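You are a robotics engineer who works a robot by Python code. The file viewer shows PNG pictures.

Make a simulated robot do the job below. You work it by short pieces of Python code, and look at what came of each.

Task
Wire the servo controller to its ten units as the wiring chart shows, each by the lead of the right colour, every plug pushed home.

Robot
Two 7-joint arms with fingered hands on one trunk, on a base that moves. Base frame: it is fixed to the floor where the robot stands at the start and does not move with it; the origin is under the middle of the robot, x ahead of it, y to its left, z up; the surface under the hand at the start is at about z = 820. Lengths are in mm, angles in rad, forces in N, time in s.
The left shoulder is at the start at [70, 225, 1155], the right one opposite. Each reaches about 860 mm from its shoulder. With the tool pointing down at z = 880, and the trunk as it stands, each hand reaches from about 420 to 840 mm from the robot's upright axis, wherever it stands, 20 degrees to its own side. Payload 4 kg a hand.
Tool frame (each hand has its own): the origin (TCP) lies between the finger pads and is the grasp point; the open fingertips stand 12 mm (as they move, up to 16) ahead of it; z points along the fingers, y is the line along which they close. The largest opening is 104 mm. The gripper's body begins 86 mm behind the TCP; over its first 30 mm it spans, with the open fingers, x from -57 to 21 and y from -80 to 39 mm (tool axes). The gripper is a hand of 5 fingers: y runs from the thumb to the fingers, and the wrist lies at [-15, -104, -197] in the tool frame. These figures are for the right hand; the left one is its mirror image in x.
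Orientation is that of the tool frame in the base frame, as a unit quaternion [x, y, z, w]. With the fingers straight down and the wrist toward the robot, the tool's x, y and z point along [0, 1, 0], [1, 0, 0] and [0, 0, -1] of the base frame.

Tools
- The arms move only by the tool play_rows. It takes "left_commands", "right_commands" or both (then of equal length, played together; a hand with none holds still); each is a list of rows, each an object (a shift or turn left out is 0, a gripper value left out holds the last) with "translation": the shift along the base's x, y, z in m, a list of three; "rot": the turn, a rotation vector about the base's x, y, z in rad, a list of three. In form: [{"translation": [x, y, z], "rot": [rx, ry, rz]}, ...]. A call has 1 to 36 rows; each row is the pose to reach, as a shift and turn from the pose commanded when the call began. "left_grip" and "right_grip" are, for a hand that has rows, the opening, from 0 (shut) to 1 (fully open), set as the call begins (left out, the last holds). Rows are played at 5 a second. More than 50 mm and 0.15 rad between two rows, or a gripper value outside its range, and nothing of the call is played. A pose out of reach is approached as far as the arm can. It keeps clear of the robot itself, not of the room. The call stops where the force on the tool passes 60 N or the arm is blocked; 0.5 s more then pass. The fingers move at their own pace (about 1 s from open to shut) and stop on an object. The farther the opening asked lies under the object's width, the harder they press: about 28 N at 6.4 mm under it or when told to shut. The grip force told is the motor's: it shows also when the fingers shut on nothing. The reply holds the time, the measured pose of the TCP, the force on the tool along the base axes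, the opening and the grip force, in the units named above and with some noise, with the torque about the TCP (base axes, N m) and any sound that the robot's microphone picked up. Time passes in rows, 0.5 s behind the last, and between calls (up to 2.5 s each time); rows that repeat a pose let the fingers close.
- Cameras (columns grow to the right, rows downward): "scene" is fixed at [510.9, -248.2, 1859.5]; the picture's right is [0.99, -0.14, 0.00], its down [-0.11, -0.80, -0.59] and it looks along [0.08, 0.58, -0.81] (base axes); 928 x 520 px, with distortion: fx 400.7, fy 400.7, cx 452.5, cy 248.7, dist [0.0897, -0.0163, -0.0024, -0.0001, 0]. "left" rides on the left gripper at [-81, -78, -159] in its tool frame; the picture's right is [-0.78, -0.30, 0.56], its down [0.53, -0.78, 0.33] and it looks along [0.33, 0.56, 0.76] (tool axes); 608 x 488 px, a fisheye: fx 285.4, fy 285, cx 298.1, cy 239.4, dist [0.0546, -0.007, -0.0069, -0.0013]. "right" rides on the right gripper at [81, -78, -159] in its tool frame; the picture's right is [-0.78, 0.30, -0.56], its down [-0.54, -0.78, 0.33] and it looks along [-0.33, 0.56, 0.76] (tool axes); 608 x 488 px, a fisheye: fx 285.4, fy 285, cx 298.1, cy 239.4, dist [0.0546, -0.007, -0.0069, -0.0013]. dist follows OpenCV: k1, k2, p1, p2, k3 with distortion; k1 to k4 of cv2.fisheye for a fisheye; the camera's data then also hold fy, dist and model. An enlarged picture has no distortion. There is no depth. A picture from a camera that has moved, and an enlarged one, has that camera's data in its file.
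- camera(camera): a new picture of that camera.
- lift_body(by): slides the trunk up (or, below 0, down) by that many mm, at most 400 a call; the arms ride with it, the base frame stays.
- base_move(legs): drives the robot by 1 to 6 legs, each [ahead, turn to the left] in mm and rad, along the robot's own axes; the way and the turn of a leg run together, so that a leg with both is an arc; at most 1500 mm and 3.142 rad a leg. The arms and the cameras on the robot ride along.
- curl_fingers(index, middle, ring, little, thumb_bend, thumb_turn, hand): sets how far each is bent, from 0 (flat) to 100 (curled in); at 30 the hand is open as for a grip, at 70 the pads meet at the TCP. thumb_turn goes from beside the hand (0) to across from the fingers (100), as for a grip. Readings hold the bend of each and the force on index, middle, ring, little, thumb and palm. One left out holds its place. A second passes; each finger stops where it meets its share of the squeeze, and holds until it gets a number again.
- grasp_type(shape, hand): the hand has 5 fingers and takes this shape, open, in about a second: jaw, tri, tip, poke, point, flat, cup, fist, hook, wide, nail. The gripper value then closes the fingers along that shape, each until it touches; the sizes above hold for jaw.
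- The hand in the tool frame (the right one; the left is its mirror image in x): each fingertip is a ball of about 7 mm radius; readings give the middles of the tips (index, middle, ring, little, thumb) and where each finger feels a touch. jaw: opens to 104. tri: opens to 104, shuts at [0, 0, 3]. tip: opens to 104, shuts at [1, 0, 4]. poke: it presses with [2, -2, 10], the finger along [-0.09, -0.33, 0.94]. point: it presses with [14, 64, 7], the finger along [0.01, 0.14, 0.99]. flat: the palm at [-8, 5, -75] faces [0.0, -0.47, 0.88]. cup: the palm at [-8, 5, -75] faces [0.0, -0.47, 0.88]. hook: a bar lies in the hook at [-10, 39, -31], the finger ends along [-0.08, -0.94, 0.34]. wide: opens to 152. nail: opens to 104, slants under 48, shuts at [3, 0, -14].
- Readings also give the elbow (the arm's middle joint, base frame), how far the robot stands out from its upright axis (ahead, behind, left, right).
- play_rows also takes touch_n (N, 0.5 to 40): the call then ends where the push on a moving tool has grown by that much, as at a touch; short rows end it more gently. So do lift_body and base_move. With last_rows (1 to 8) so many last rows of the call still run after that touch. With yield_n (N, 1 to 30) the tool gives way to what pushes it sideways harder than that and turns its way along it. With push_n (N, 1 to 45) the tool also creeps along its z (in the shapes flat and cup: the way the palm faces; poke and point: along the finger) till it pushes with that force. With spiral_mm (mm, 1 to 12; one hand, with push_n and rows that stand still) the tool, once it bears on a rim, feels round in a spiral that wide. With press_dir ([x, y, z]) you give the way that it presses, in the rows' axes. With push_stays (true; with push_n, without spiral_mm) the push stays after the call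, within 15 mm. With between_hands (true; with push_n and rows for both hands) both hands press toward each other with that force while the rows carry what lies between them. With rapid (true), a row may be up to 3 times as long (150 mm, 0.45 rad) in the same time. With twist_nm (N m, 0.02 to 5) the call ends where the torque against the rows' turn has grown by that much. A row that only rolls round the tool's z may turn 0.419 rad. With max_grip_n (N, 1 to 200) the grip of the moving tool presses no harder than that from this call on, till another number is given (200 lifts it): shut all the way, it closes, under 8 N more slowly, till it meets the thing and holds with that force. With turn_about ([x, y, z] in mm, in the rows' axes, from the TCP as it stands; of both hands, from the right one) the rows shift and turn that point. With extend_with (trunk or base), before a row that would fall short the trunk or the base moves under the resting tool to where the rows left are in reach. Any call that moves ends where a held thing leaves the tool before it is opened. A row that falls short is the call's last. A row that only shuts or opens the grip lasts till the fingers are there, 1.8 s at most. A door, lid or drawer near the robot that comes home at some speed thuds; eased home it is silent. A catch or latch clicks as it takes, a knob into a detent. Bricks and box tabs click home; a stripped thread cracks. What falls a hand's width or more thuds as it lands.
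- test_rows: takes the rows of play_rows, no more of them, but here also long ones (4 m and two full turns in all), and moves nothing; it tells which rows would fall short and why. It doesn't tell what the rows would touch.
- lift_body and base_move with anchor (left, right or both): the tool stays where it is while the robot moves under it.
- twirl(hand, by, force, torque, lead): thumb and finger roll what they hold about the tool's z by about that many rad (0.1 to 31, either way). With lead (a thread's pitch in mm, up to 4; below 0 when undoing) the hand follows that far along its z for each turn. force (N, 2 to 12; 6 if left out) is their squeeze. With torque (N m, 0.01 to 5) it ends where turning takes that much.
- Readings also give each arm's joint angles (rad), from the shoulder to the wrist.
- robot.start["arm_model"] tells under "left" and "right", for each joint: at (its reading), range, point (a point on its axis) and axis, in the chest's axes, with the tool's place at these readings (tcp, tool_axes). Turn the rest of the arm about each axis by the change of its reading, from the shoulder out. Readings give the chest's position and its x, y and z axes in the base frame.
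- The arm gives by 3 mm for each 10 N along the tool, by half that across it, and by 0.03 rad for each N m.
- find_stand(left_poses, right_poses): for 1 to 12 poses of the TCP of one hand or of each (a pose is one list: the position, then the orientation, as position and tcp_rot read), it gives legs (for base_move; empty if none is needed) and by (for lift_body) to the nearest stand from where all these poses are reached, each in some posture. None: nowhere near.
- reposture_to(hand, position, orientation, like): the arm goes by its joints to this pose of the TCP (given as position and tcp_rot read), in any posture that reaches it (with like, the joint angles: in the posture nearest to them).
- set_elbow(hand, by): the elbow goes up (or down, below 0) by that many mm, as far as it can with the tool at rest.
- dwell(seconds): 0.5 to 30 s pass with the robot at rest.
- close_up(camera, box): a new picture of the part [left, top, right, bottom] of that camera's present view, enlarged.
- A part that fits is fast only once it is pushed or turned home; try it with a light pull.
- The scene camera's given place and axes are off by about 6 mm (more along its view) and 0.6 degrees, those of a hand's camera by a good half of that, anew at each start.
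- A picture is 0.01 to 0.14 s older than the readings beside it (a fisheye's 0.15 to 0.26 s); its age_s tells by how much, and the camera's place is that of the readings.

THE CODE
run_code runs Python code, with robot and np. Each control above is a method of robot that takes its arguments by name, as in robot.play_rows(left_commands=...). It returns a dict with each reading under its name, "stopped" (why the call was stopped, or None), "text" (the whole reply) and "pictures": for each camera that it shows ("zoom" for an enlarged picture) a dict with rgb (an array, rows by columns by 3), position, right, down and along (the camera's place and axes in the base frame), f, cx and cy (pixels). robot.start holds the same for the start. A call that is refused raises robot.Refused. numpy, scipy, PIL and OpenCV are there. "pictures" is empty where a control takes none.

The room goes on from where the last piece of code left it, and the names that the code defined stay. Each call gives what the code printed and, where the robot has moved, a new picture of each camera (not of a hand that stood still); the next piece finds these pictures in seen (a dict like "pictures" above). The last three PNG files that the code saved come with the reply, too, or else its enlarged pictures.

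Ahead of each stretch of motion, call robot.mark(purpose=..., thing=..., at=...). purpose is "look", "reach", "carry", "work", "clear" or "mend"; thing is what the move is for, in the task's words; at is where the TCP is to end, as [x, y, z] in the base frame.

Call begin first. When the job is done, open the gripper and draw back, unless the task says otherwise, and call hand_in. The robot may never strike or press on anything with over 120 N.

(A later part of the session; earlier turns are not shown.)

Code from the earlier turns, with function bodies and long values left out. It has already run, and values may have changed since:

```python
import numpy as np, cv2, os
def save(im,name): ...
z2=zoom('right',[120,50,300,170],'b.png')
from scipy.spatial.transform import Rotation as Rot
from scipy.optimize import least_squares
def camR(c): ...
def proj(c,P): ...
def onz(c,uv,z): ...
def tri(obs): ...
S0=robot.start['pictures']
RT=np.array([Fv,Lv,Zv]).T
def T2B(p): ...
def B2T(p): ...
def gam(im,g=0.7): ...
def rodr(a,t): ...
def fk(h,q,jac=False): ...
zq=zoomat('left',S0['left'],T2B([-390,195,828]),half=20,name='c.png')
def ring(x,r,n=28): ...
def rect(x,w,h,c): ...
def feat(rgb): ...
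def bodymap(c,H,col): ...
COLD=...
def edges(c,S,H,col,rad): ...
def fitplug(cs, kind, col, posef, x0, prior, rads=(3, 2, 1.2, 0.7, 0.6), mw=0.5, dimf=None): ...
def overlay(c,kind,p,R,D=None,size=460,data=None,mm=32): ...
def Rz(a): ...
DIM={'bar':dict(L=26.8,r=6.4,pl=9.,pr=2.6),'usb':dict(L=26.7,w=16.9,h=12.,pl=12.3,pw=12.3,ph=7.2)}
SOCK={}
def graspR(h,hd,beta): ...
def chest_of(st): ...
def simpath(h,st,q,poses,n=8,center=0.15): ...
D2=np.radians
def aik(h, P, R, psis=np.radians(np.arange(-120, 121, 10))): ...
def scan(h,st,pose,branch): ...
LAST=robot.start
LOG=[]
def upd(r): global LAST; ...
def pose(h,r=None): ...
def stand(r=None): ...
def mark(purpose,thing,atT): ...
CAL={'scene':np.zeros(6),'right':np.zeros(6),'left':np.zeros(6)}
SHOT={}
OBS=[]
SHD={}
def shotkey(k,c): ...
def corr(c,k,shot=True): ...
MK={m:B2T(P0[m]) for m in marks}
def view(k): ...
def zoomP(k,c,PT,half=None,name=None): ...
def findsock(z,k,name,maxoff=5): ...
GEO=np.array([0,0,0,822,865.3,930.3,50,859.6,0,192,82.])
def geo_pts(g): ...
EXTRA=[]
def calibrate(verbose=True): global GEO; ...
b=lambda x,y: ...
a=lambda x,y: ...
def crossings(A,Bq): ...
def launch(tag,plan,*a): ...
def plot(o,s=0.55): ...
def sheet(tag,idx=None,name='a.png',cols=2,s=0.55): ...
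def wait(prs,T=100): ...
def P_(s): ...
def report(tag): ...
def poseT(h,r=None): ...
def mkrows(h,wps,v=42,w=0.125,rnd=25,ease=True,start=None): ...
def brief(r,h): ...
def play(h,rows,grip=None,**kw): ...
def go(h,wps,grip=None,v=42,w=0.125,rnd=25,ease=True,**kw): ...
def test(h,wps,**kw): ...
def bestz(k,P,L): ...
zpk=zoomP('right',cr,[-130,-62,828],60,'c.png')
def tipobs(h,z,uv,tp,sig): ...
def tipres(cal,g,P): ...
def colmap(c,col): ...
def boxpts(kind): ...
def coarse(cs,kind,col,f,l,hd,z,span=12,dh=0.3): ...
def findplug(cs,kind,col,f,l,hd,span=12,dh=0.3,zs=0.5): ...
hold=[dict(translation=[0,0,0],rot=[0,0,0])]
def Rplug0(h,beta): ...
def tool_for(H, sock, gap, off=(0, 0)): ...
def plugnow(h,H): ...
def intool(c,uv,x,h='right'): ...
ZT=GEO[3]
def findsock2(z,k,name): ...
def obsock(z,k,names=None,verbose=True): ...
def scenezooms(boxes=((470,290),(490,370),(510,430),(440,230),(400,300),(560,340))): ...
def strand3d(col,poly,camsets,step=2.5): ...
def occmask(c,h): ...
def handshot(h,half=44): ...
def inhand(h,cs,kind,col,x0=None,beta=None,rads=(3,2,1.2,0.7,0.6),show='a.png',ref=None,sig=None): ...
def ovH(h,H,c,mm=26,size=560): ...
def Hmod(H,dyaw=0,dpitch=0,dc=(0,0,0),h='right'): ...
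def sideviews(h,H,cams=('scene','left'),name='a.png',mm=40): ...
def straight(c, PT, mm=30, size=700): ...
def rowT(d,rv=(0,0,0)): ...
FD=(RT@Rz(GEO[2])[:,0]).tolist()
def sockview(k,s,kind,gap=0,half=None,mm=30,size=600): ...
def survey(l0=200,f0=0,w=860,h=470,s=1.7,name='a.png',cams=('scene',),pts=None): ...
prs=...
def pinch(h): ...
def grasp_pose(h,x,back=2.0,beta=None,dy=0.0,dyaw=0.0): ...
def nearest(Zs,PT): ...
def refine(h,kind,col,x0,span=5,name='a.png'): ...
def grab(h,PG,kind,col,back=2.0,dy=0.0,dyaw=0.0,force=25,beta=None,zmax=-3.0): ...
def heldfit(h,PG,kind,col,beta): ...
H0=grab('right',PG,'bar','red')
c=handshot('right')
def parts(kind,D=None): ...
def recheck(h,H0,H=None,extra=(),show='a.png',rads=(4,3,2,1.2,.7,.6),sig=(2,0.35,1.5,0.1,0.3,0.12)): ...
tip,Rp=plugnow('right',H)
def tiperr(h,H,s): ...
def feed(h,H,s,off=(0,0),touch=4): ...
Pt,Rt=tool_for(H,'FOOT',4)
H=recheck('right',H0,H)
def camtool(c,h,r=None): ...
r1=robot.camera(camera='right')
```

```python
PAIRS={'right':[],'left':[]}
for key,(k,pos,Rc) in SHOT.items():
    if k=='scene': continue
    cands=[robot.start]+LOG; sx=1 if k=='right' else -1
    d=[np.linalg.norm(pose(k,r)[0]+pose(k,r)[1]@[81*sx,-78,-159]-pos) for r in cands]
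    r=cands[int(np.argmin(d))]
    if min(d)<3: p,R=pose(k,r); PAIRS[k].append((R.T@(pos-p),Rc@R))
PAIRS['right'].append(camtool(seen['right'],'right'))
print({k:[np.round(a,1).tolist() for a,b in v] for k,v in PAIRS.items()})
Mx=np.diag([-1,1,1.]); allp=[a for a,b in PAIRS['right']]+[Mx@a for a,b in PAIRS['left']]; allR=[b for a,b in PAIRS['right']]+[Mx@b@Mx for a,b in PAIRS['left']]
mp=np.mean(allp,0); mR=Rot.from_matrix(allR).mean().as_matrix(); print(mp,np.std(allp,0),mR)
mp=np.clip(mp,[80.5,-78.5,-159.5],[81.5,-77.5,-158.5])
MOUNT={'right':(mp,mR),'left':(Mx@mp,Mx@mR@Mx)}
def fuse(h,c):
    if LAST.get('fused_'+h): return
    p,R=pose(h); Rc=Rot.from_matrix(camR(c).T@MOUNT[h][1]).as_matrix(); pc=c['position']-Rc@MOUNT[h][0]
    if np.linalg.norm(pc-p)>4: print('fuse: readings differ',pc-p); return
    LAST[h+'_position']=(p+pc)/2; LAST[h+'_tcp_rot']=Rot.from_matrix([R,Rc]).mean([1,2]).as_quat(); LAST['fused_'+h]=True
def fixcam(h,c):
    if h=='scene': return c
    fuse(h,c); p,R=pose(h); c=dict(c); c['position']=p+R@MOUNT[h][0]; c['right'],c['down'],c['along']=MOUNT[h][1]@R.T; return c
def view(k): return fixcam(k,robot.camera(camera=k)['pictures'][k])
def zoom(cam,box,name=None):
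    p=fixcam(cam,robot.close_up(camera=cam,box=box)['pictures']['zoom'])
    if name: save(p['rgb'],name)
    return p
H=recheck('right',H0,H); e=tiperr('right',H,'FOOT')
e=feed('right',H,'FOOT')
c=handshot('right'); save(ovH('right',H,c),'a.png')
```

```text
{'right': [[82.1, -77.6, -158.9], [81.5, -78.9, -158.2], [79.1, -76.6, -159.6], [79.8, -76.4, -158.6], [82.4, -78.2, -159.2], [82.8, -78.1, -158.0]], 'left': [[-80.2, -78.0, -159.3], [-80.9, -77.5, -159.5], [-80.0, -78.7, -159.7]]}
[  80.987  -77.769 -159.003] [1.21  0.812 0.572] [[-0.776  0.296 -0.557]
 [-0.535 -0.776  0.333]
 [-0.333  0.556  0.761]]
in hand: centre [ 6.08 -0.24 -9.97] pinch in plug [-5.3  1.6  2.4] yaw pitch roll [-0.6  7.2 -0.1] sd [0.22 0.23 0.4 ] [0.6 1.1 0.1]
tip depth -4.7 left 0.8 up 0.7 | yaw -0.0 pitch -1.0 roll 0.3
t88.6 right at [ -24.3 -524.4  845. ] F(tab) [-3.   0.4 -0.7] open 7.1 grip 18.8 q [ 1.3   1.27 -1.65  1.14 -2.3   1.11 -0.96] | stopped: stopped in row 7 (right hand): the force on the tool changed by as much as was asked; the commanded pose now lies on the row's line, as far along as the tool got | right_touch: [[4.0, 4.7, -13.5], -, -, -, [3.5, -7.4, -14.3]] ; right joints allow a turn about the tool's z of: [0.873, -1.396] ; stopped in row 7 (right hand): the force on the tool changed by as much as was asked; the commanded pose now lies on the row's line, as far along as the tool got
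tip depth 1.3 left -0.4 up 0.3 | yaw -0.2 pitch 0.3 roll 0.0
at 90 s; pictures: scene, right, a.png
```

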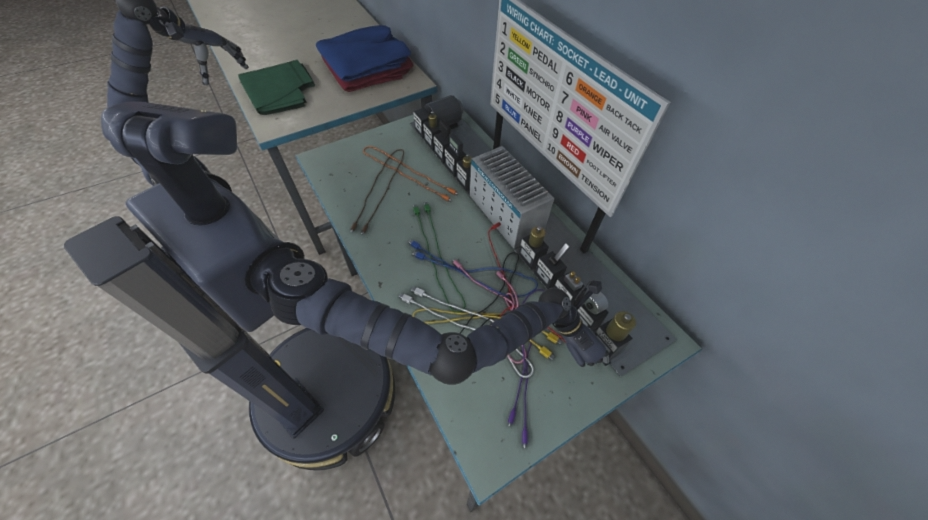

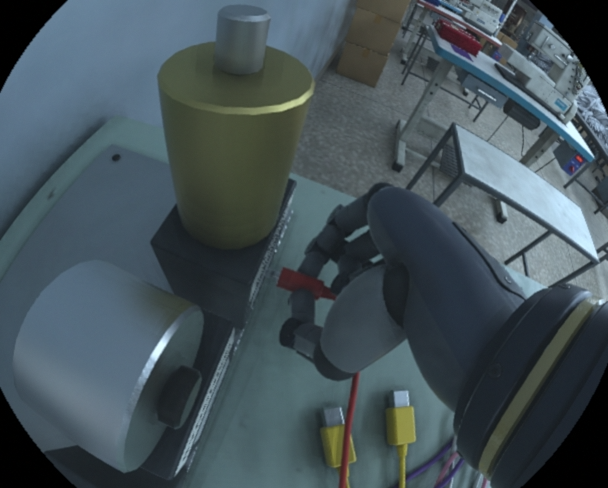

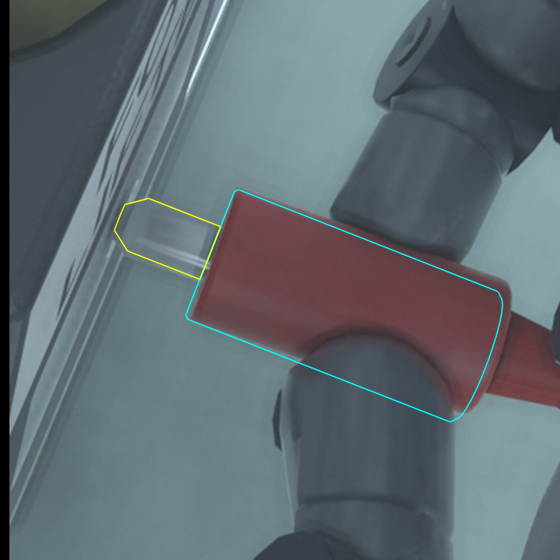

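```python
Lp=np.array([r['left_position'] for r in LOG[1:]]); print('idle TCP sd',np.diff(Lp,axis=0).std(0)/1.414, np.diff(np.array([r['left_tcp_rot'] for r in LOG[1:]]),axis=0).std(0)/1.414)
r=play('right',hold*3,push_n=19,press_dir=FD,spiral_mm=3); print(r['right_finger forces'],r['right_ft_torque'])
e=tiperr('right',H,'FOOT')
c=handshot('right'); save(ovH('right',H,c),'a.png')
```

```text
idle TCP sd [0.434 0.483 0.216] [0. 0. 0. 0.]
t100.6 right at [  -5.3 -523.2  842.7] F(tab) [-4.6  0.5  0. ] open 0.0 grip 24.9 q [ 1.24  1.27 -1.64  1.13 -2.4   0.98 -0.81] | stopped: stopped in row 3 (right hand): it sank and bears again, or is held from two sides; the commanded pose is now the measured one | left_mean force: [0.04, -0.06, 0.04] ; right_mean force: [-8.88, -2.93, -0.4] ; right_touch: [-, [-7.3, 2.5, -30.8], -, -, -] ; right joints allow a turn about the tool's z of: [0.873, -0.524] ; the right tool went since the first touch: [18.0, 9.0, -4.4] ; stopped in row 3 (right hand): it sank and bears again, or is held from two sides; the commanded pose is now the measured one
[0.0, 0.5, 0.1, 0.1, 0.0, 0.0] [0.07, -0.06, 0.0]
tip depth 18.4 left 1.2 up 1.3 | yaw 0.7 pitch 8.4 roll -0.1
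at 101 s; pictures: scene, right, a.png
```

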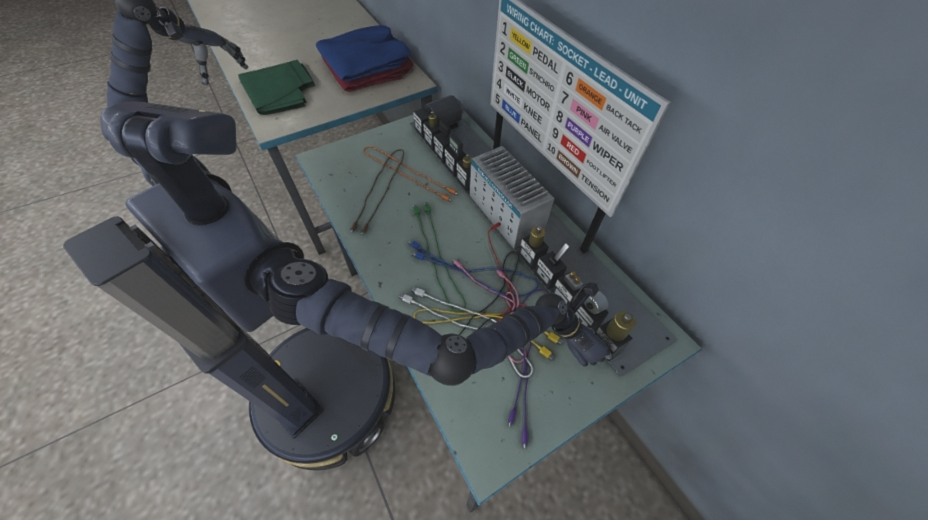

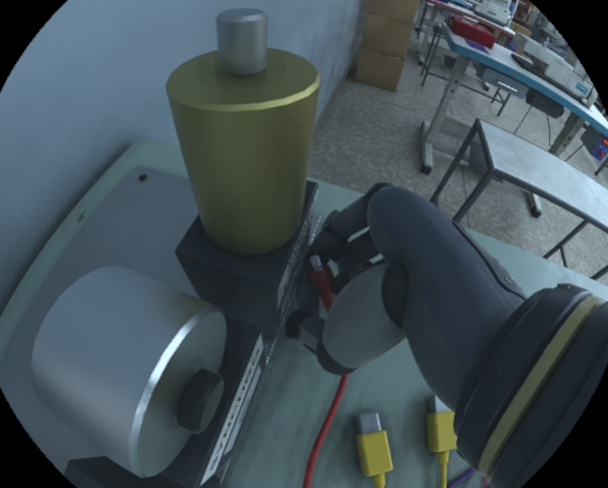

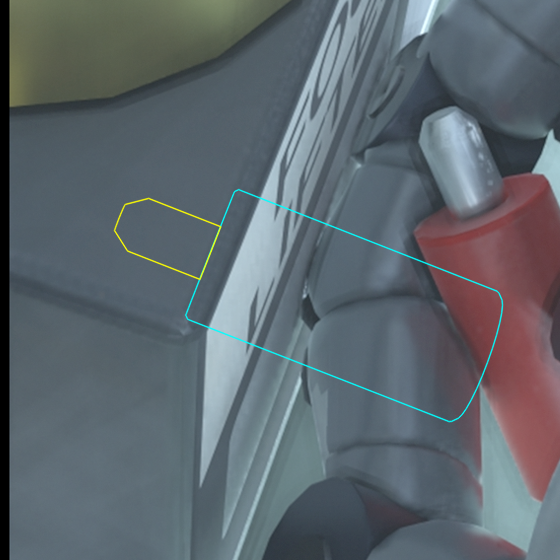

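```python
cr=view('right'); p,R=poseT('right'); c=corr(zoomP('right',cr,p+R@[-6,-4,-22],55),'right'); c['occ']=None
save(gam(c['rgb']),'a.png')
cs_=view('scene'); zs_=zoomP('scene',cs_,p+[-20,0,10],50,'b.png')
print(c['f'],proj(c,T2B(p+R@[3,0,-14])))
```

```text
1472.8 [204.471 234.951]
at 101 s; pictures: a.png, b.png
```

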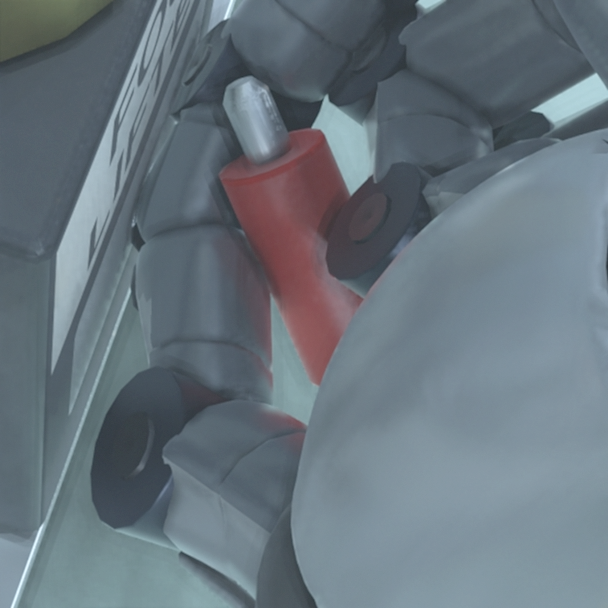

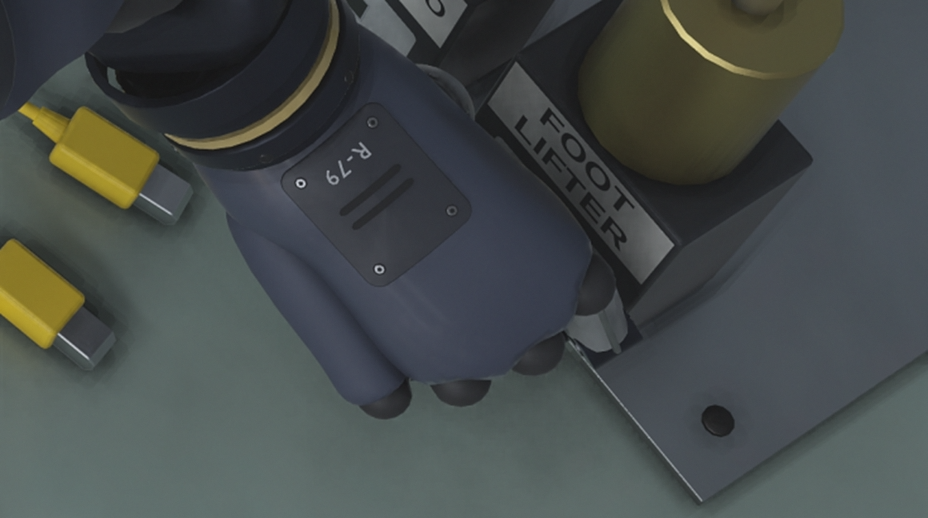

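```python
p,R=poseT('right'); Rg=graspR('right',D2(25),D2(17)); dst=np.array([-100,-540,822.])
mark('mend',"red lead's plug",dst)
r=go('right',[(p+[-40,0,0],R),(dst+[0,0,10],Rg),(dst,Rg)],v=12,w=0.07,rnd=15)
c=handshot('right',60); save(gam(c['rgb']),'a.png')
```

```text
t104.0 right at [ -97.3 -538.4  820.2] F(tab) [ 0.3 -0.1 -0.4] open 0.0 grip 17.9 q [ 1.18  1.55 -1.66  1.4  -2.28  0.78 -1.29] | stopped: None | right_touch: [-, [-6.3, 4.7, -31.8], -, -, -] ; right joints allow a turn about the tool's z of: [1.571, -0.698]
at 104 s; pictures: scene, right, a.png
```

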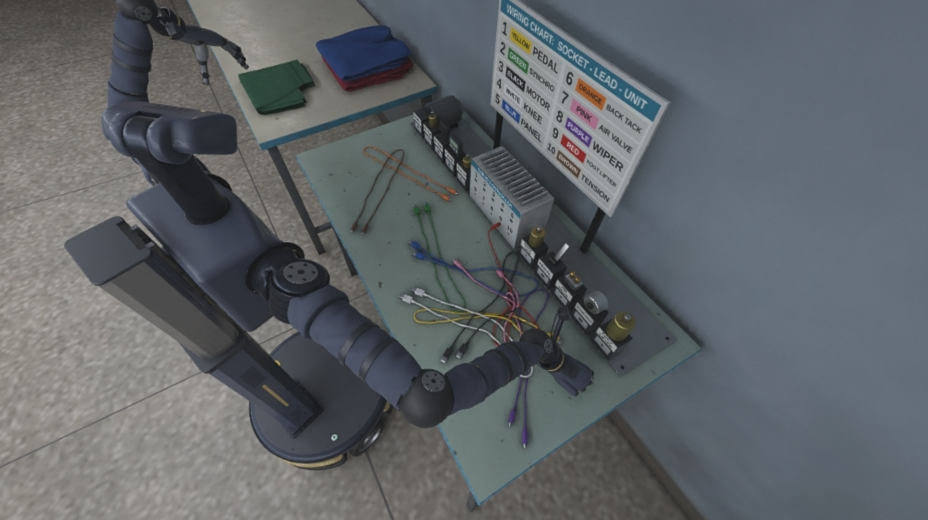

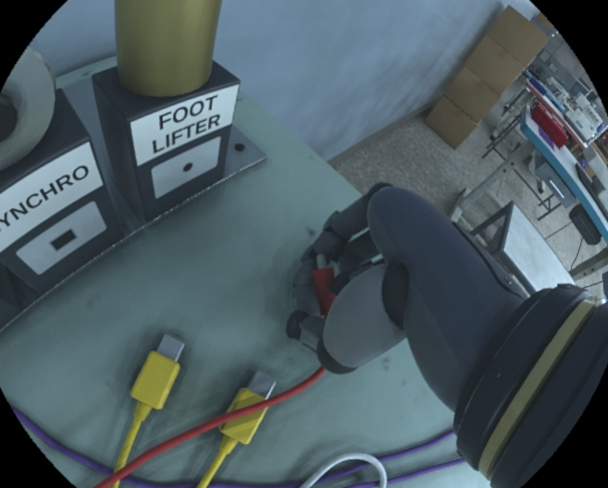

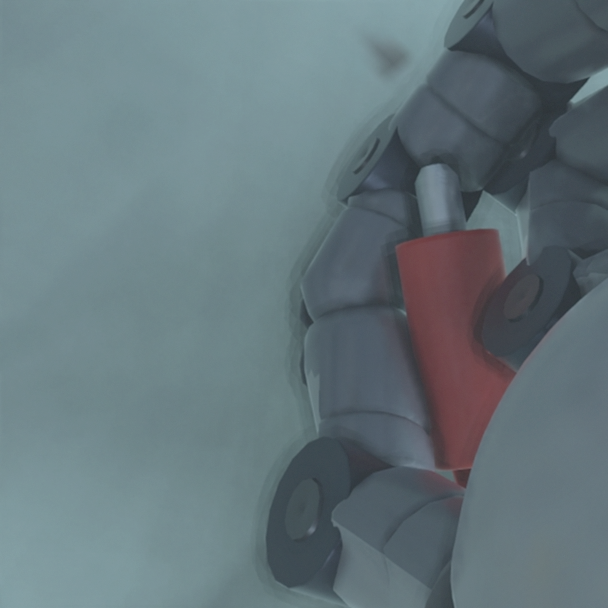

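```python
p,R=poseT('right')
r=play('right',hold*3+mkrows('right',[(p+[0,0,16],R)],v=6),grip=34/104); print(r['right_fingertips'])
c=handshot('right',70); save(gam(c['rgb']),'a.png')
```

```text
t106.5 right at [ -99.9 -537.9  836.2] F(tab) [ 0.1  0.1 -1.1] open 34.3 grip 0.1 q [ 1.2   1.57 -1.63  1.42 -2.27  0.82 -1.33] | stopped: None | right joints allow a turn about the tool's z of: [1.571, -0.698]
[[1.2, 24.6, -14.2], [-8.6, -3.6, -47.3], [-25.0, -6.7, -55.3], [-36.1, -8.5, -62.5], [1.2, -24.3, -15.2]]
at 107 s; pictures: scene, right, a.png
```

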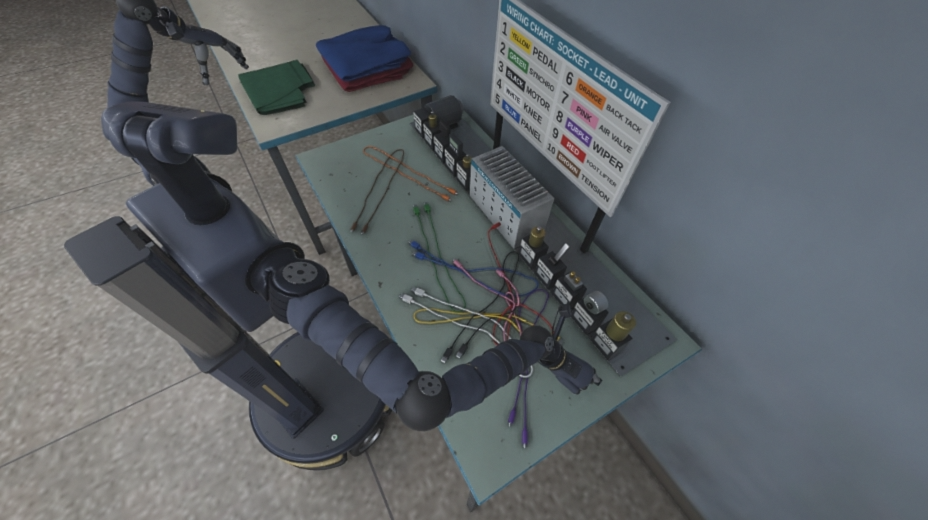

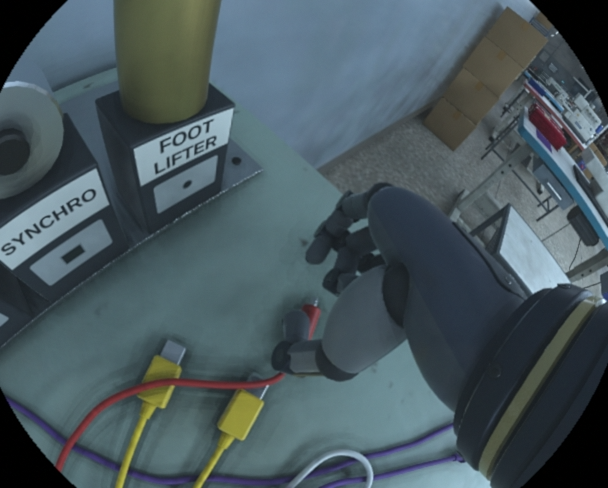

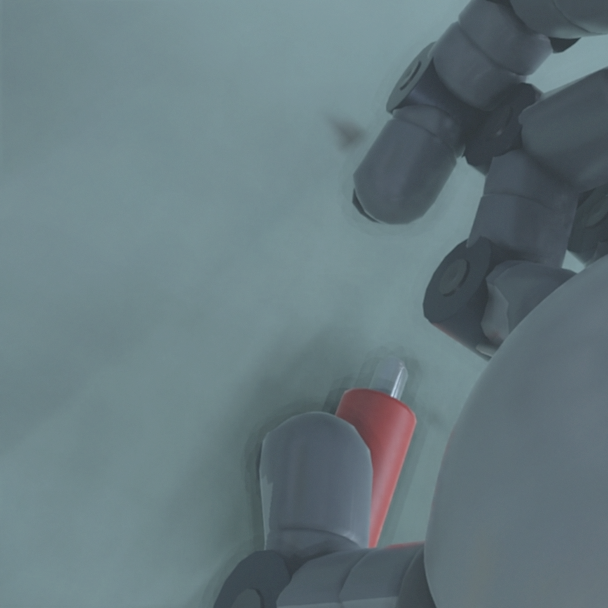

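```python
c['occ']=occmask(c,'right'); P=B2T(onz(c,(378,405),ZT+6.4)); print(P)
x,pr=findplug([c],'bar','red',P[0]-6,P[1]+12,D2(-65),span=8,dh=0.4); save(overlay(c,'bar',*pr),'a.png'); PG=x.copy()
cr=view('right')
for n in ('FOOT','SYN'): obsock(zoomP('right',cr,SOCK[n],35),'right')
import inspect
def calibrate(verbose=True):
    global GEO,ZT
    keys=[k for k in SHOT if SHOT[k][0]!='scene' and any(o[0]==k for o in OBS)]; mk=list(MK); cams=['scene','right','left']; n0=18+11+2*len(mk)
    x0=np.r_[np.concatenate([CAL[k] for k in cams]),GEO,np.concatenate([MK[m][:2] for m in mk]),np.concatenate([SHD.get(k,np.zeros(6)) for k in keys])]
    grp={k:[o for o in OBS if o[0]==k] for k in SHOT}
    def rs(x,det=False):
        g=x[18:29]; P=geo_pts(g)
        for i,m in enumerate(mk): P[m]=np.array([x[29+2*i],x[30+2*i],g[3]])
        out=[]; dd=[]
        for key,(k,pos,Rc) in SHOT.items():
            if not grp[key]: continue
            y=x[6*cams.index(k):][:6].copy()
            if k!='scene': y+=x[n0+6*keys.index(key):][:6]
            o=pos+Rc.T@y[:3]; D=np.array([q[2] for q in grp[key]])@Rot.from_rotvec(y[3:]).as_matrix().T@Rc
            e=np.cross(T2B(np.array([P[q[1]] for q in grp[key]]))-o,D); dd+=[(key,q[1],np.linalg.norm(v)) for q,v in zip(grp[key],e)]
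            e=(e/np.array([q[3] for q in grp[key]])[:,None]).ravel(); out.append(np.sign(e)*np.sqrt(4*np.log1p(e*e/4)))
        if det: return dd
        for i,k in enumerate(cams):
            s=1 if k=='scene' else 0.7; out+= [x[6*i:6*i+3]/(4*s),x[6*i+3:6*i+6]/(0.007*s)]
        sg=np.array([[.8,.8,.6,.0012,.0012,.0012] if k in OLDSHOTS else [.45,.45,.4,.0008,.0008,.0008] for k in keys])
        out.append((x[n0:].reshape(-1,6)/sg).ravel()); out.append([(g[6]-50)/0.03,g[8]/0.3,(g[3]-819.0)/0.7])
        for fn in EXTRA: out.append(fn({k:x[6*i:6*i+6] for i,k in enumerate(cams)},g,P))
        return np.concatenate(out)
    s=least_squares(rs,x0,x_scale='jac',max_nfev=10); x=s.x
    for i,k in enumerate(cams): CAL[k]=x[6*i:6*i+6].copy()
    GEO=x[18:29].copy(); SOCK.update(geo_pts(GEO)); ZT=GEO[3]
    for i,m in enumerate(mk): MK[m]=np.array([x[29+2*i],x[30+2*i],GEO[3]])
    for i,k in enumerate(keys): SHD[k]=x[n0+6*i:][:6].copy()
    sd=np.sqrt(np.diag(np.linalg.inv(s.jac.T@s.jac)))
    if verbose:
        print('cost',round(s.cost,1),'n',len(OBS)); 
        for i,k in enumerate(cams): print(k,CAL[k]*[1,1,1,1e3,1e3,1e3],sd[6*i:6*i+6]*[1,1,1,1e3,1e3,1e3])
        print('geo',GEO); print(' sd',sd[18:29]); print('shot max',np.abs(x[n0:].reshape(-1,6)).max(0)*[1,1,1,1e3,1e3,1e3])
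OLDSHOTS=set(list(SHOT)[:-1]); calibrate(); print(SOCK['FOOT'],SOCK['9'])
B=D2(15)
def nailpose(h,f,l,hd,z=813): return ([f,l,z],graspR(h,D2(hd),B))
seq=[('red',nailpose('right',PG[0],PG[1],np.degrees(PG[3]))),('FOOT',nailpose('right',-12,-524,0,845)),('P1',nailpose('right',-95,-203,85)),('P2',nailpose('right',-185,-98,100)),('7',nailpose('right',-12,46,0,851)),('AIR',nailpose('right',-12,-360,0,845))]
sts=[tuple(stand()),(-690,20,0.3,1155),(-690,20,0.0,1155),(-690,20,0.45,1100),(-670,20,0.3,1100),(-670,-40,0.3,1100)]
print(sts)
for n,p_ in seq: print('%6s'%n,' | '.join(scan('right',st,p_,1) for st in sts))
```

```text
[-114.108 -542.004  825.255]
red score 0.48 [-119.5 -529.5  825.1] hd -68.9 pitch 1.2 roll 0.0
right FOOT(1.1,2.4)
right SYN(-0.3,2.2)
cost 35.8 n 124
scene [-4.374  1.007 -3.99  -3.299 -0.69   4.044] [1.705 1.434 0.984 1.025 1.36  1.214]
right [-3.181  0.665  5.687 -2.192  3.018 11.739] [0.498 0.537 0.869 1.208 0.851 1.061]
left [  3.568   1.772  -0.777   1.692 -12.377   2.838] [1.154 1.091 0.997 1.534 1.47  1.162]
geo [  0.198  -3.207  -0.004 819.131 863.174 928.162  49.984 857.236  -0.108 191.961  81.974]
 sd [0.639 0.707 0.001 0.632 0.804 0.787 0.027 0.802 0.121 0.135 0.062]
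shot max [1.543 0.709 0.938 0.851 1.443 1.153]
[  -1.883 -523.061  857.236] [  0.008 -53.191 863.174]
[(np.float64(-737.4794888726352), np.float64(13.774399381083928), np.float64(0.29872758104045005), np.float64(1156.0)), (-690, 20, 0.3, 1155), (-690, 20, 0.0, 1155), (-690, 20, 0.45, 1100), (-670, 20, 0.3, 1100), (-670, -40, 0.3, 1100)]
   red -120.. 50 m0.38 | -120.. 40 m0.35 | -120.. 50 m0.33 |    0.. 70 m0.33 |    0.. 70 m0.20 |   10.. 70 m0.16
  FOOT -120.. 40 m0.69 | -120.. 70 m0.60 | -120.. 50 m0.64 |  -30.. 70 m0.80 |  -30.. 70 m0.63 |  -30.. 70 m0.57
    P1  -40.. 50 m0.53 |  -30.. 40 m0.45 |  -40.. 40 m0.53 |  -20.. 70 m0.42 |  -20.. 50 m0.43 |  -20.. 50 m0.39
    P2  -30.. 40 m0.39 |  -30.. 20 m0.29 |  -30.. 40 m0.39 |  -20.. 70 m0.13 |  -20.. 40 m0.15 |  -20.. 50 m0.16
     7 -120.. 50 m0.34 | -110.. 50 m0.36 |    none         |   10.. 50 m0.29 |    0.. 50 m0.30 |    0.. 60 m0.31
   AIR -120.. 40 m0.58 |  -30.. 70 m0.51 | -120.. 50 m0.59 |  -30.. 70 m0.51 |  -30.. 70 m0.40 |  -20.. 60 m0.39
at 107 s; pictures: a.png
```

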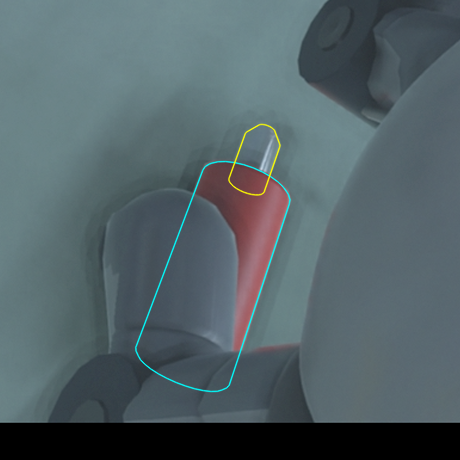

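```python
def witness_pose(h,cam,pitch,yaw):
    s=1 if h=='left' else -1; pitch=D2(pitch)
    z=np.array([0,-s*np.cos(pitch),-np.sin(pitch)]); x=np.array([-s,0,0.]); R=Rz(s*D2(yaw))@np.array([x,np.cross(z,x),z]).T
    return np.array(cam,float)-R@MOUNT[h][0],R
def campix(h,ps,PT):
    p,R=ps; c=dict(S0[h]); c['position']=T2B(p+R@MOUNT[h][0]); c['right'],c['down'],c['along']=MOUNT[h][1]@(RT@R).T; return proj(c,T2B(PT)).round()
for pitch,yaw in [(35,10),(50,10),(60,15),(50,25)]:
    ps=witness_pose('left',[-150,450,1110],pitch,yaw); print(pitch,yaw,ps[0].round(),(ps[0]+ps[1]@[15,-104,-197]).round(),[campix('left',ps,SOCK[s]) for s in ('6','10','1','FOOT')],scan('left',stand(),ps,1),scan('left',stand(),ps,-1))
Pg,Rg=grasp_pose('right',PG); p,R=poseT('right')
test('right',[(p+[-8,3,14],R),(Pg+[0,0,30],Rg),(Pg+[0,0,12],Rg)])
print('cam at',Pg+Rg@MOUNT['right'][0],'wrist',Pg+Rg@[-15,-104,-197])
print('solenoid top',B2T(tri([(corr(z2,'right'),(571,351)),(corr(zoom('scene',[590,290,670,335]),'scene'),(464,260))])[0]))
```

```text
35 10 [-215.  352.  955.] [-247.  449. 1153.] [array([531., 321.]), array([526., 389.]), array([555., 354.]), array([514., 451.])]  -50.. 40 m0.68  -50.. 40 m0.68
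50 10 [-222.  394.  938.] [-245.  438. 1156.] [array([569., 393.]), array([558., 464.]), array([590., 427.]), array([535., 526.])]  -40.. 40 m0.57  -40.. 40 m0.57
60 15 [-225.  417.  933.] [-242.  422. 1156.] [array([569., 459.]), array([545., 527.]), array([583., 492.]), array([509., 582.])]  -30.. 40 m0.55  -30.. 40 m0.55
50 25 [-205.  377.  938.] [-239.  413. 1156.] [array([506., 435.]), array([479., 499.]), array([519., 473.]), array([446., 555.])]  -40.. 50 m0.59  -40.. 50 m0.59
16 rows: every row is in reach
right fingertips at the last pose, as now bent (base frame): [[822.0, 41.0, 841.0], [829.0, 74.0, 870.0], [820.0, 89.0, 874.0], [812.0, 99.0, 878.0], [857.0, 76.0, 842.0]]
cam at [ -34.395 -534.038  988.118] wrist [ -46.764 -428.911  999.978]
solenoid top [  31.899 -520.222  990.787]
at 107 s; pictures: scene, 262_zoom.png
```

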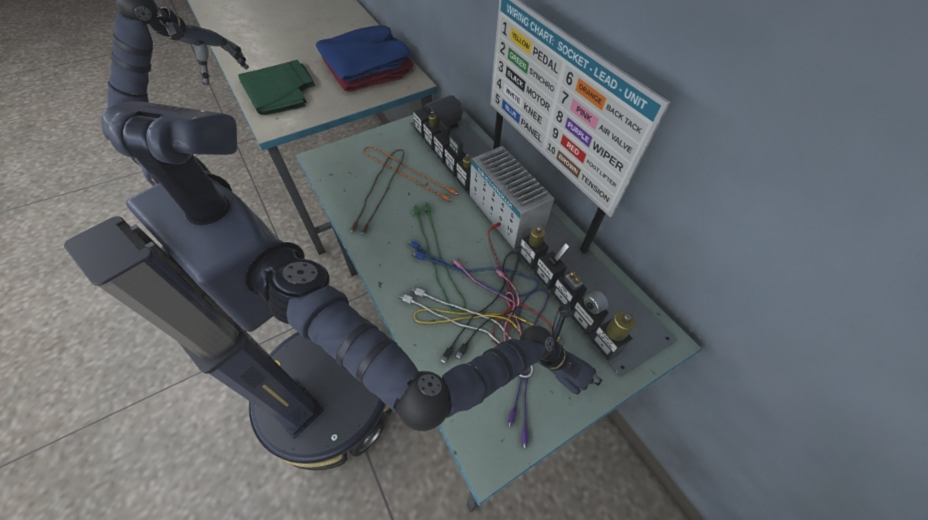

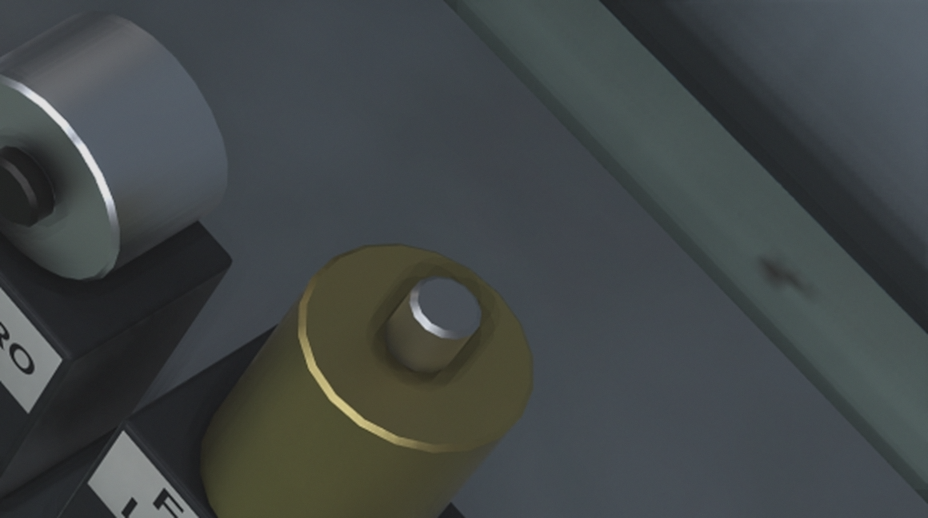

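```python
WL=witness_pose('left',[-150,460,1100],20,14); print(WL[0].round(),(WL[0]+WL[1]@[15,-104,-197]).round(),[campix('left',WL,SOCK[s]) for s in ('6','10','1','FOOT')],scan('left',stand(),WL,1),scan('left',stand(),WL,-1))
t=test('left',[WL]); 
print([ (q.round(2),round(e,1),el.round()) for q,e,el in simpath('left',stand(),np.array(LAST['left_joint angles']),[WL],n=16)])
```

```text
[-199.  321.  973.] [-250.  463. 1138.] [array([479., 272.]), array([474., 333.]), array([502., 305.]), array([464., 389.])]  -60.. 40 m0.77  -60.. 40 m0.73
17 rows: every row is in reach
left fingertips at the last pose, as now bent (base frame): [[442.0, 829.0, 917.0], [428.0, 819.0, 916.0], [412.0, 812.0, 916.0], [390.0, 816.0, 926.0], [460.0, 794.0, 1028.0]]
[(array([-1.13,  2.49,  0.89,  1.32,  2.59, -1.03,  1.75]), np.float64(75.4), array([-551.,  501., 1261.]))]
at 107 s; pictures: scene
```

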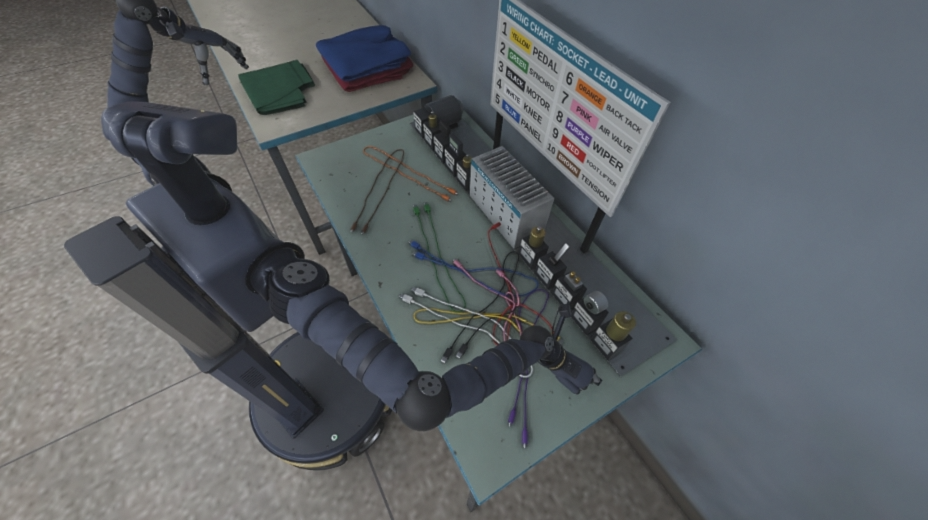

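```python
def sols(h,ps,st=None,branch=1):
    cp,cR=chest_of(stand() if st is None else st); return [s for s in aik(h,cR.T@(np.array(ps[0],float)-cp),cR.T@ps[1]) if np.sign(s[1][5])==branch]
for s in sols('left',WL):
    if -0.6<s[0]<0.6: print(round(np.degrees(s[0])),s[1].round(2),round(s[2],2))
print('insertion 6'); 
for s in sols('left',nailpose('left',-12,96,0,851),(-690,20,-0.3,1155)):
    if -0.3<s[0]<0.6: print(round(np.degrees(s[0])),s[1].round(2),round(s[2],2))
def jpath(h,q1,n=8):
    cp,cR=chest_of(stand()); q0=np.array(LAST[h+'_joint angles'])
    for t in np.linspace(0,1,n+1):
        P,R,ps=fk(h,q0+(q1-q0)*t); print((cR@P+cp).round(),'wrist',(cR@ps[5]+cp).round(),'elbow',(cR@ps[3]+cp).round())
qW=max([s for s in sols('left',WL) if -0.4<s[0]<0.2 and s[1][0]>0],key=lambda s:s[2])[1]; print(qW); jpath('left',qW)
```

```text
-30 [ 1.16  0.64 -0.9   1.31 -1.5   1.59 -1.05] 0.41
-20 [ 1.27  0.7  -1.11  1.31 -1.36  1.48 -1.07] 0.52
-10 [ 1.39  0.73 -1.33  1.31 -1.22  1.38 -1.1 ] 0.63
0 [ 1.53  0.75 -1.57  1.31 -1.07  1.28 -1.15] 0.73
10 [ 1.67  0.73 -1.8   1.31 -0.92  1.19 -1.21] 0.77
20 [ 1.8   0.7  -2.03  1.31 -0.75  1.11 -1.29] 0.54
30 [ 1.91  0.65 -2.24  1.31 -0.56  1.04 -1.39] 0.33
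insertion 6
-10 [ 1.26  0.47 -1.41  1.26 -2.37  1.96 -0.5 ] 0.05
0 [ 1.37  0.48 -1.6   1.26 -2.21  1.88 -0.42] 0.13
10 [ 1.48  0.46 -1.8   1.26 -2.05  1.79 -0.36] 0.22
20 [ 1.58  0.43 -1.99  1.26 -1.91  1.69 -0.32] 0.32
30 [ 1.68  0.38 -2.17  1.26 -1.77  1.59 -0.29] 0.4
[ 1.672  0.734 -1.8    1.308 -0.915  1.188 -1.21 ]
[-545.  592. 1194.] wrist [-650.  576. 1391.] elbow [-827.  567. 1136.]
[-470.  680. 1176.] wrist [-613.  618. 1337.] elbow [-813.  567. 1105.]
[-401.  749. 1169.] wrist [-560.  639. 1280.] elbow [-786.  567. 1079.]
[-322.  768. 1182.] wrist [-495.  636. 1229.] elbow [-748.  566. 1062.]
[-231.  717. 1212.] wrist [-426.  609. 1189.] elbow [-704.  563. 1058.]
[-150.  591. 1231.] wrist [-361.  566. 1161.] elbow [-658.  558. 1068.]
[-112.  427. 1196.] wrist [-309.  519. 1144.] elbow [-614.  549. 1093.]
[-133.  311. 1093.] wrist [-272.  481. 1136.] elbow [-578.  538. 1130.]
[-199.  321.  973.] wrist [-250.  463. 1138.] elbow [-552.  522. 1178.]
at 107 s; pictures: none, as the robot has not moved
```

```python
def repost(h,ps,like):
    r=upd(robot.reposture_to(hand=h,position=T2B(ps[0]).round(1).tolist(),orientation=Rot.from_matrix(RT@ps[1]).as_quat().round(5).tolist(),like=[float(v) for v in like])); brief(r,h); return r
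mark('look',"side view of the sockets for the left camera",WL[0])
try: r=repost('left',WL,qW)
except robot.Refused as ex: print('refused',ex)
Pg,Rg=grasp_pose('right',PG); p,R=poseT('right')
mark('mend',"red lead's plug",Pg)
r=go('right',[(p+[-8,3,10],R),(Pg+[0,0,28],Rg),(Pg+[0,0,12],Rg)],grip=22/104)
PG=refine('right','bar','red',PG,span=8)
```

```text
t112.1 left at [-199.9  320.6  973. ] F(tab) [-1.1  0.5  0.2] open 103.5 grip 0.0 q [ 1.64  0.74 -1.74  1.31 -0.96  1.21 -1.2 ] | stopped: None | 
t115.7 right at [-119.3 -528.8  826.9] F(tab) [ 0.8 -0.5  0.7] open 21.2 grip 0.2 q [ 1.25  0.96 -1.52  0.54 -1.98  1.78 -0.4 ] | stopped: None | right joints allow a turn about the tool's z of: [0.175, -2.618]
red score 0.90 [-116.5 -530.9  824.9] hd -70.3 pitch 3.7 roll -0.0
in tool [ 2.8 -1.2  2.2]
at 116 s; pictures: scene, right, left, a.png
```

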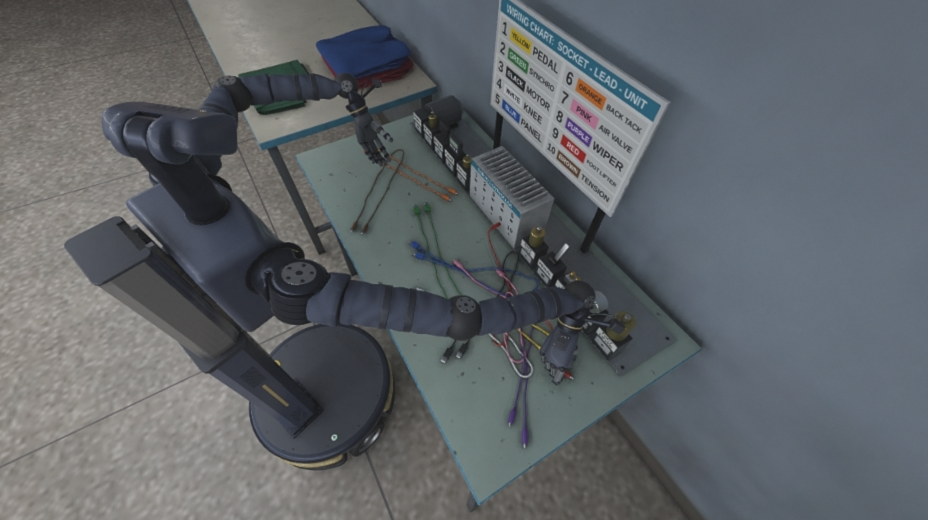

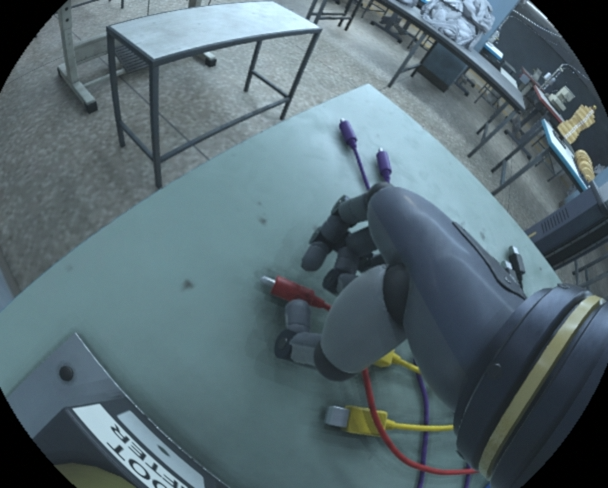

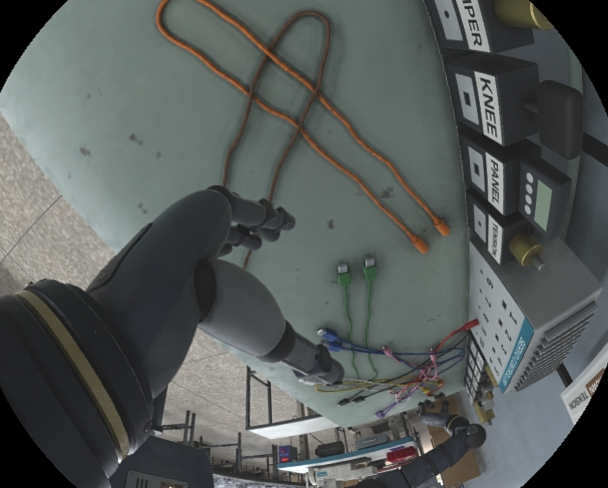

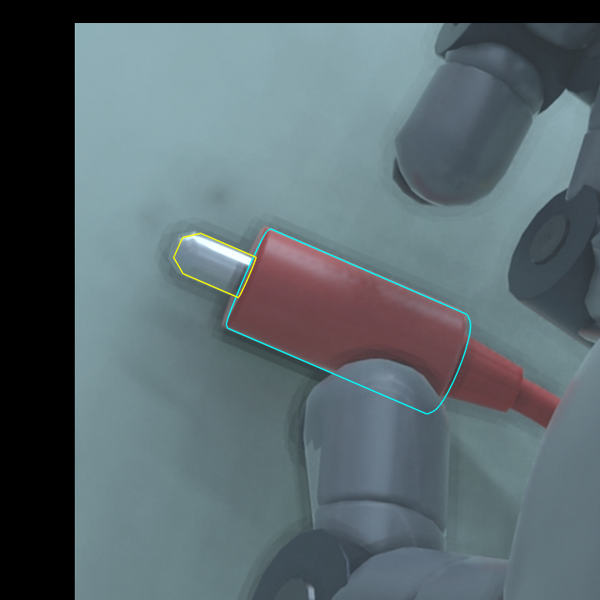

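```python
edges0=edges
def edges(c,S,H,col,rad):
    off,w=edges0(c,S,H,col,rad); pm=np.sqrt(cv2.contourArea(H[0][1].astype(np.float32))/380.)
    if rad>1.05*pm+0.6: return off,w
    if 'lin' not in c: c['lin']=cv2.GaussianBlur(c['rgb'].astype(np.float32),(0,0),0.6)
    t=np.arange(-4.5,4.51,0.5)
    for it in range(2):
        pr=0
        for dt in (-1.,0,1.):
            X=(S[:,4:5]+S[:,6:7]*(t+off[:,None])-S[:,7:8]*dt).astype(np.float32); Y=(S[:,5:6]+S[:,7:8]*(t+off[:,None])+S[:,6:7]*dt).astype(np.float32)
            pr=pr+cv2.remap(c['lin'],X,Y,cv2.INTER_LINEAR)/3
        if col not in ('white','black'):
            pr=np.where((S[:,0]==0)[:,None,None],pr-pr.mean(2,keepdims=True)*0.9,pr)
        a=pr[:,:4].mean(1); b=pr[:,-4:].mean(1); d=a-b; n2=(d*d).sum(1)+1e-6
        fr=np.clip(((pr-b[:,None])*d[:,None]).sum(2)/n2[:,None],-0.1,1.1); sh=(fr[:,3:-3].mean(1)-0.5)*(t[-4]-t[3]+0.5)
        off=off+np.clip(sh,-1.5,1.5)
    return off,w*np.clip(np.sqrt(n2)/14,0,1)
cr=view('right'); cT=corr(zoomP('right',cr,np.r_[PG[:2],ZT+6],40),'right'); cT['occ']=occmask(cT,'right')
def posef(x):
    R=RT@Rz(x[3])@rodr([0,1,0],x[4]); return T2B(x[:3])+R[:,0]*x[5]/2,R
keys=['L','r','pl','pr']; dimf=lambda x:dict(zip(keys,x[5:]))
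x0=np.r_[PG[:2],ZT+6.4,PG[3],0,26.8,6.4,9,2.6]
x,sd,data=fitplug([cT],'bar','red',posef,x0,lambda x:(x-x0)/np.array([3,3,0.05,.3,.2,2,2,2,2]),rads=(1.5,1,.7,.6,.5),dimf=dimf); print(x,np.degrees(x[3:5]),sd)
im=overlay(cT,'bar',*posef(x),dimf(x),size=900,mm=22); save(im,'a.png')
```

```text
[-116.224 -531.256  825.531   -1.25     0.129   26.295    6.326    9.224    2.317] [-71.631   7.373] [0.053 0.082 0.05  0.013 0.027 0.205 0.031 0.314 0.13 ]
at 116 s; pictures: a.png
```

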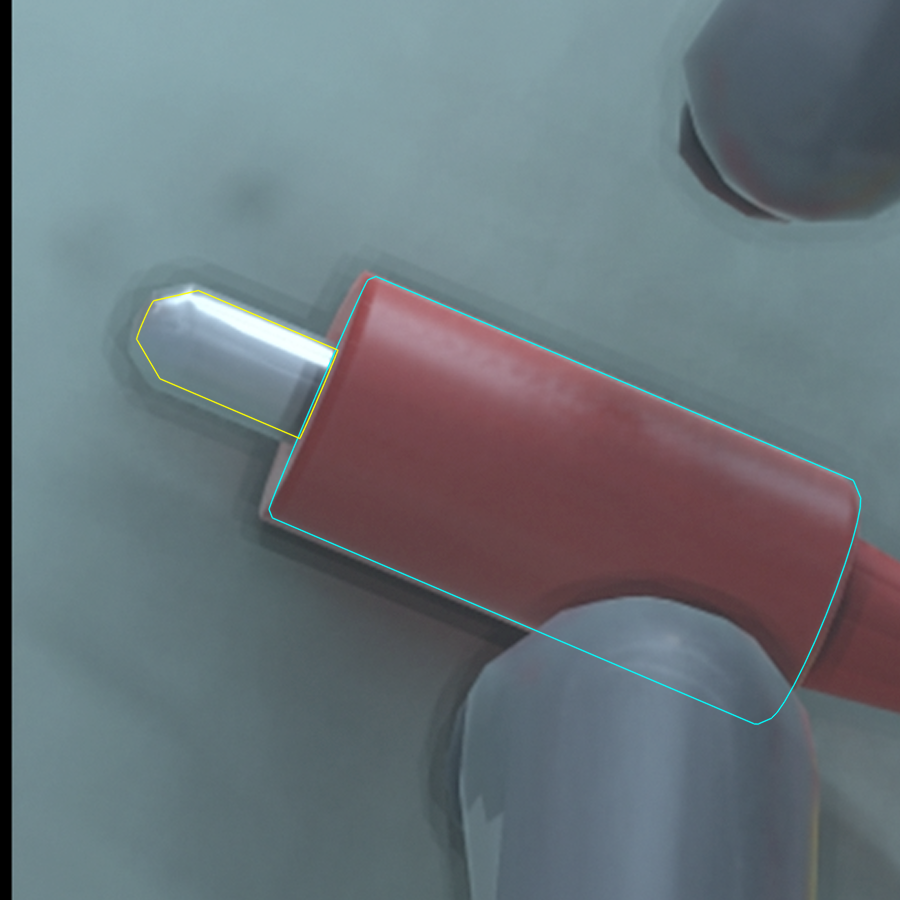

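```python
bodymap0=bodymap
def bodymap(c,H,col):
    if col in ('white','black'): return bodymap0(c,H,col)
    if 'feat' not in c: c['feat']=feat(c['rgb'])
    ch=c['feat'][...,:3]; m=np.zeros(ch.shape[:2],np.uint8); cv2.fillConvexPoly(m,H[0][1].round().astype(np.int32),1); big=cv2.dilate(m,np.ones((25,25),np.uint8))>0
    cv2.fillConvexPoly(m,H[1][1].round().astype(np.int32),0); m=m>0; ringm=big&~(cv2.dilate(m.astype(np.uint8),np.ones((9,9),np.uint8))>0)
    if c.get('occ') is not None and (m&~c['occ']).sum()>30: m&=~c['occ']
    if m.sum()<10 or ringm.sum()<10: return np.zeros(ch.shape[:2])
    v=ch[m]; dirs=COLD[col]/np.linalg.norm(COLD[col]); s=(v-1)@dirs; ref=np.median(v[s>=np.percentile(s,55)],0); bg=np.median(ch[ringm],0)
    d=ref-bg; n=np.linalg.norm(d)+1e-6; s=(ch-bg)@d/n/n; perp=np.linalg.norm(ch-bg-s[...,None]*d,axis=2)/n
    return np.clip((s-1.2*np.clip(perp-0.15,0,None)-0.06)/0.5,0,1)**0.8
x,sd,data=fitplug([cT],'bar','red',posef,x0,lambda x:(x-x0)/np.array([3,3,0.05,.3,.2,2,2,2,2]),rads=(1.5,1,.7,.6,.5),dimf=dimf); print(x,np.degrees(x[3:5]),sd)
ims=[overlay(cT,'bar',*posef(x),dimf(x),size=600,mm=22)]
for cc,col,xx in [(corr(zpk,'right'),'pink',[-145.6,-71.5,1.33]),(corr(zq,'left'),'brown',[-403,202,-2.33])]:
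    s_,f_,l_,h_=coarse([cc],'bar',col,*xx,ZT+6.4,6); x1=np.r_[f_,l_,ZT+6.4,h_,0,26.8,6.4,9,2.6]
    x,sd,data=fitplug([cc],'bar',col,posef,x1,lambda x:(x-x1)/np.array([3,3,0.05,.3,.2,2,2,2,2]),rads=(1.5,1,.7,.6,.5),dimf=dimf); print(x,np.degrees(x[3:5])); ims.append(overlay(cc,'bar',*posef(x),dimf(x),size=600,mm=22))
save(np.hstack(ims),'a.png')
```

```text
[-116.148 -531.424  825.531   -1.196    0.015   26.592    6.338    8.858    2.399] [-68.5     0.857] [0.049 0.07  0.05  0.011 0.023 0.138 0.03  0.309 0.13 ]
[-146.13   -70.933  825.531    1.324   -0.037   26.883    6.459    9.016    2.682] [75.878 -2.146]
[-403.857  204.187  825.531   -2.337   -0.016   26.936    6.369    8.202    2.644] [-133.881   -0.903]
at 116 s; pictures: a.png
```

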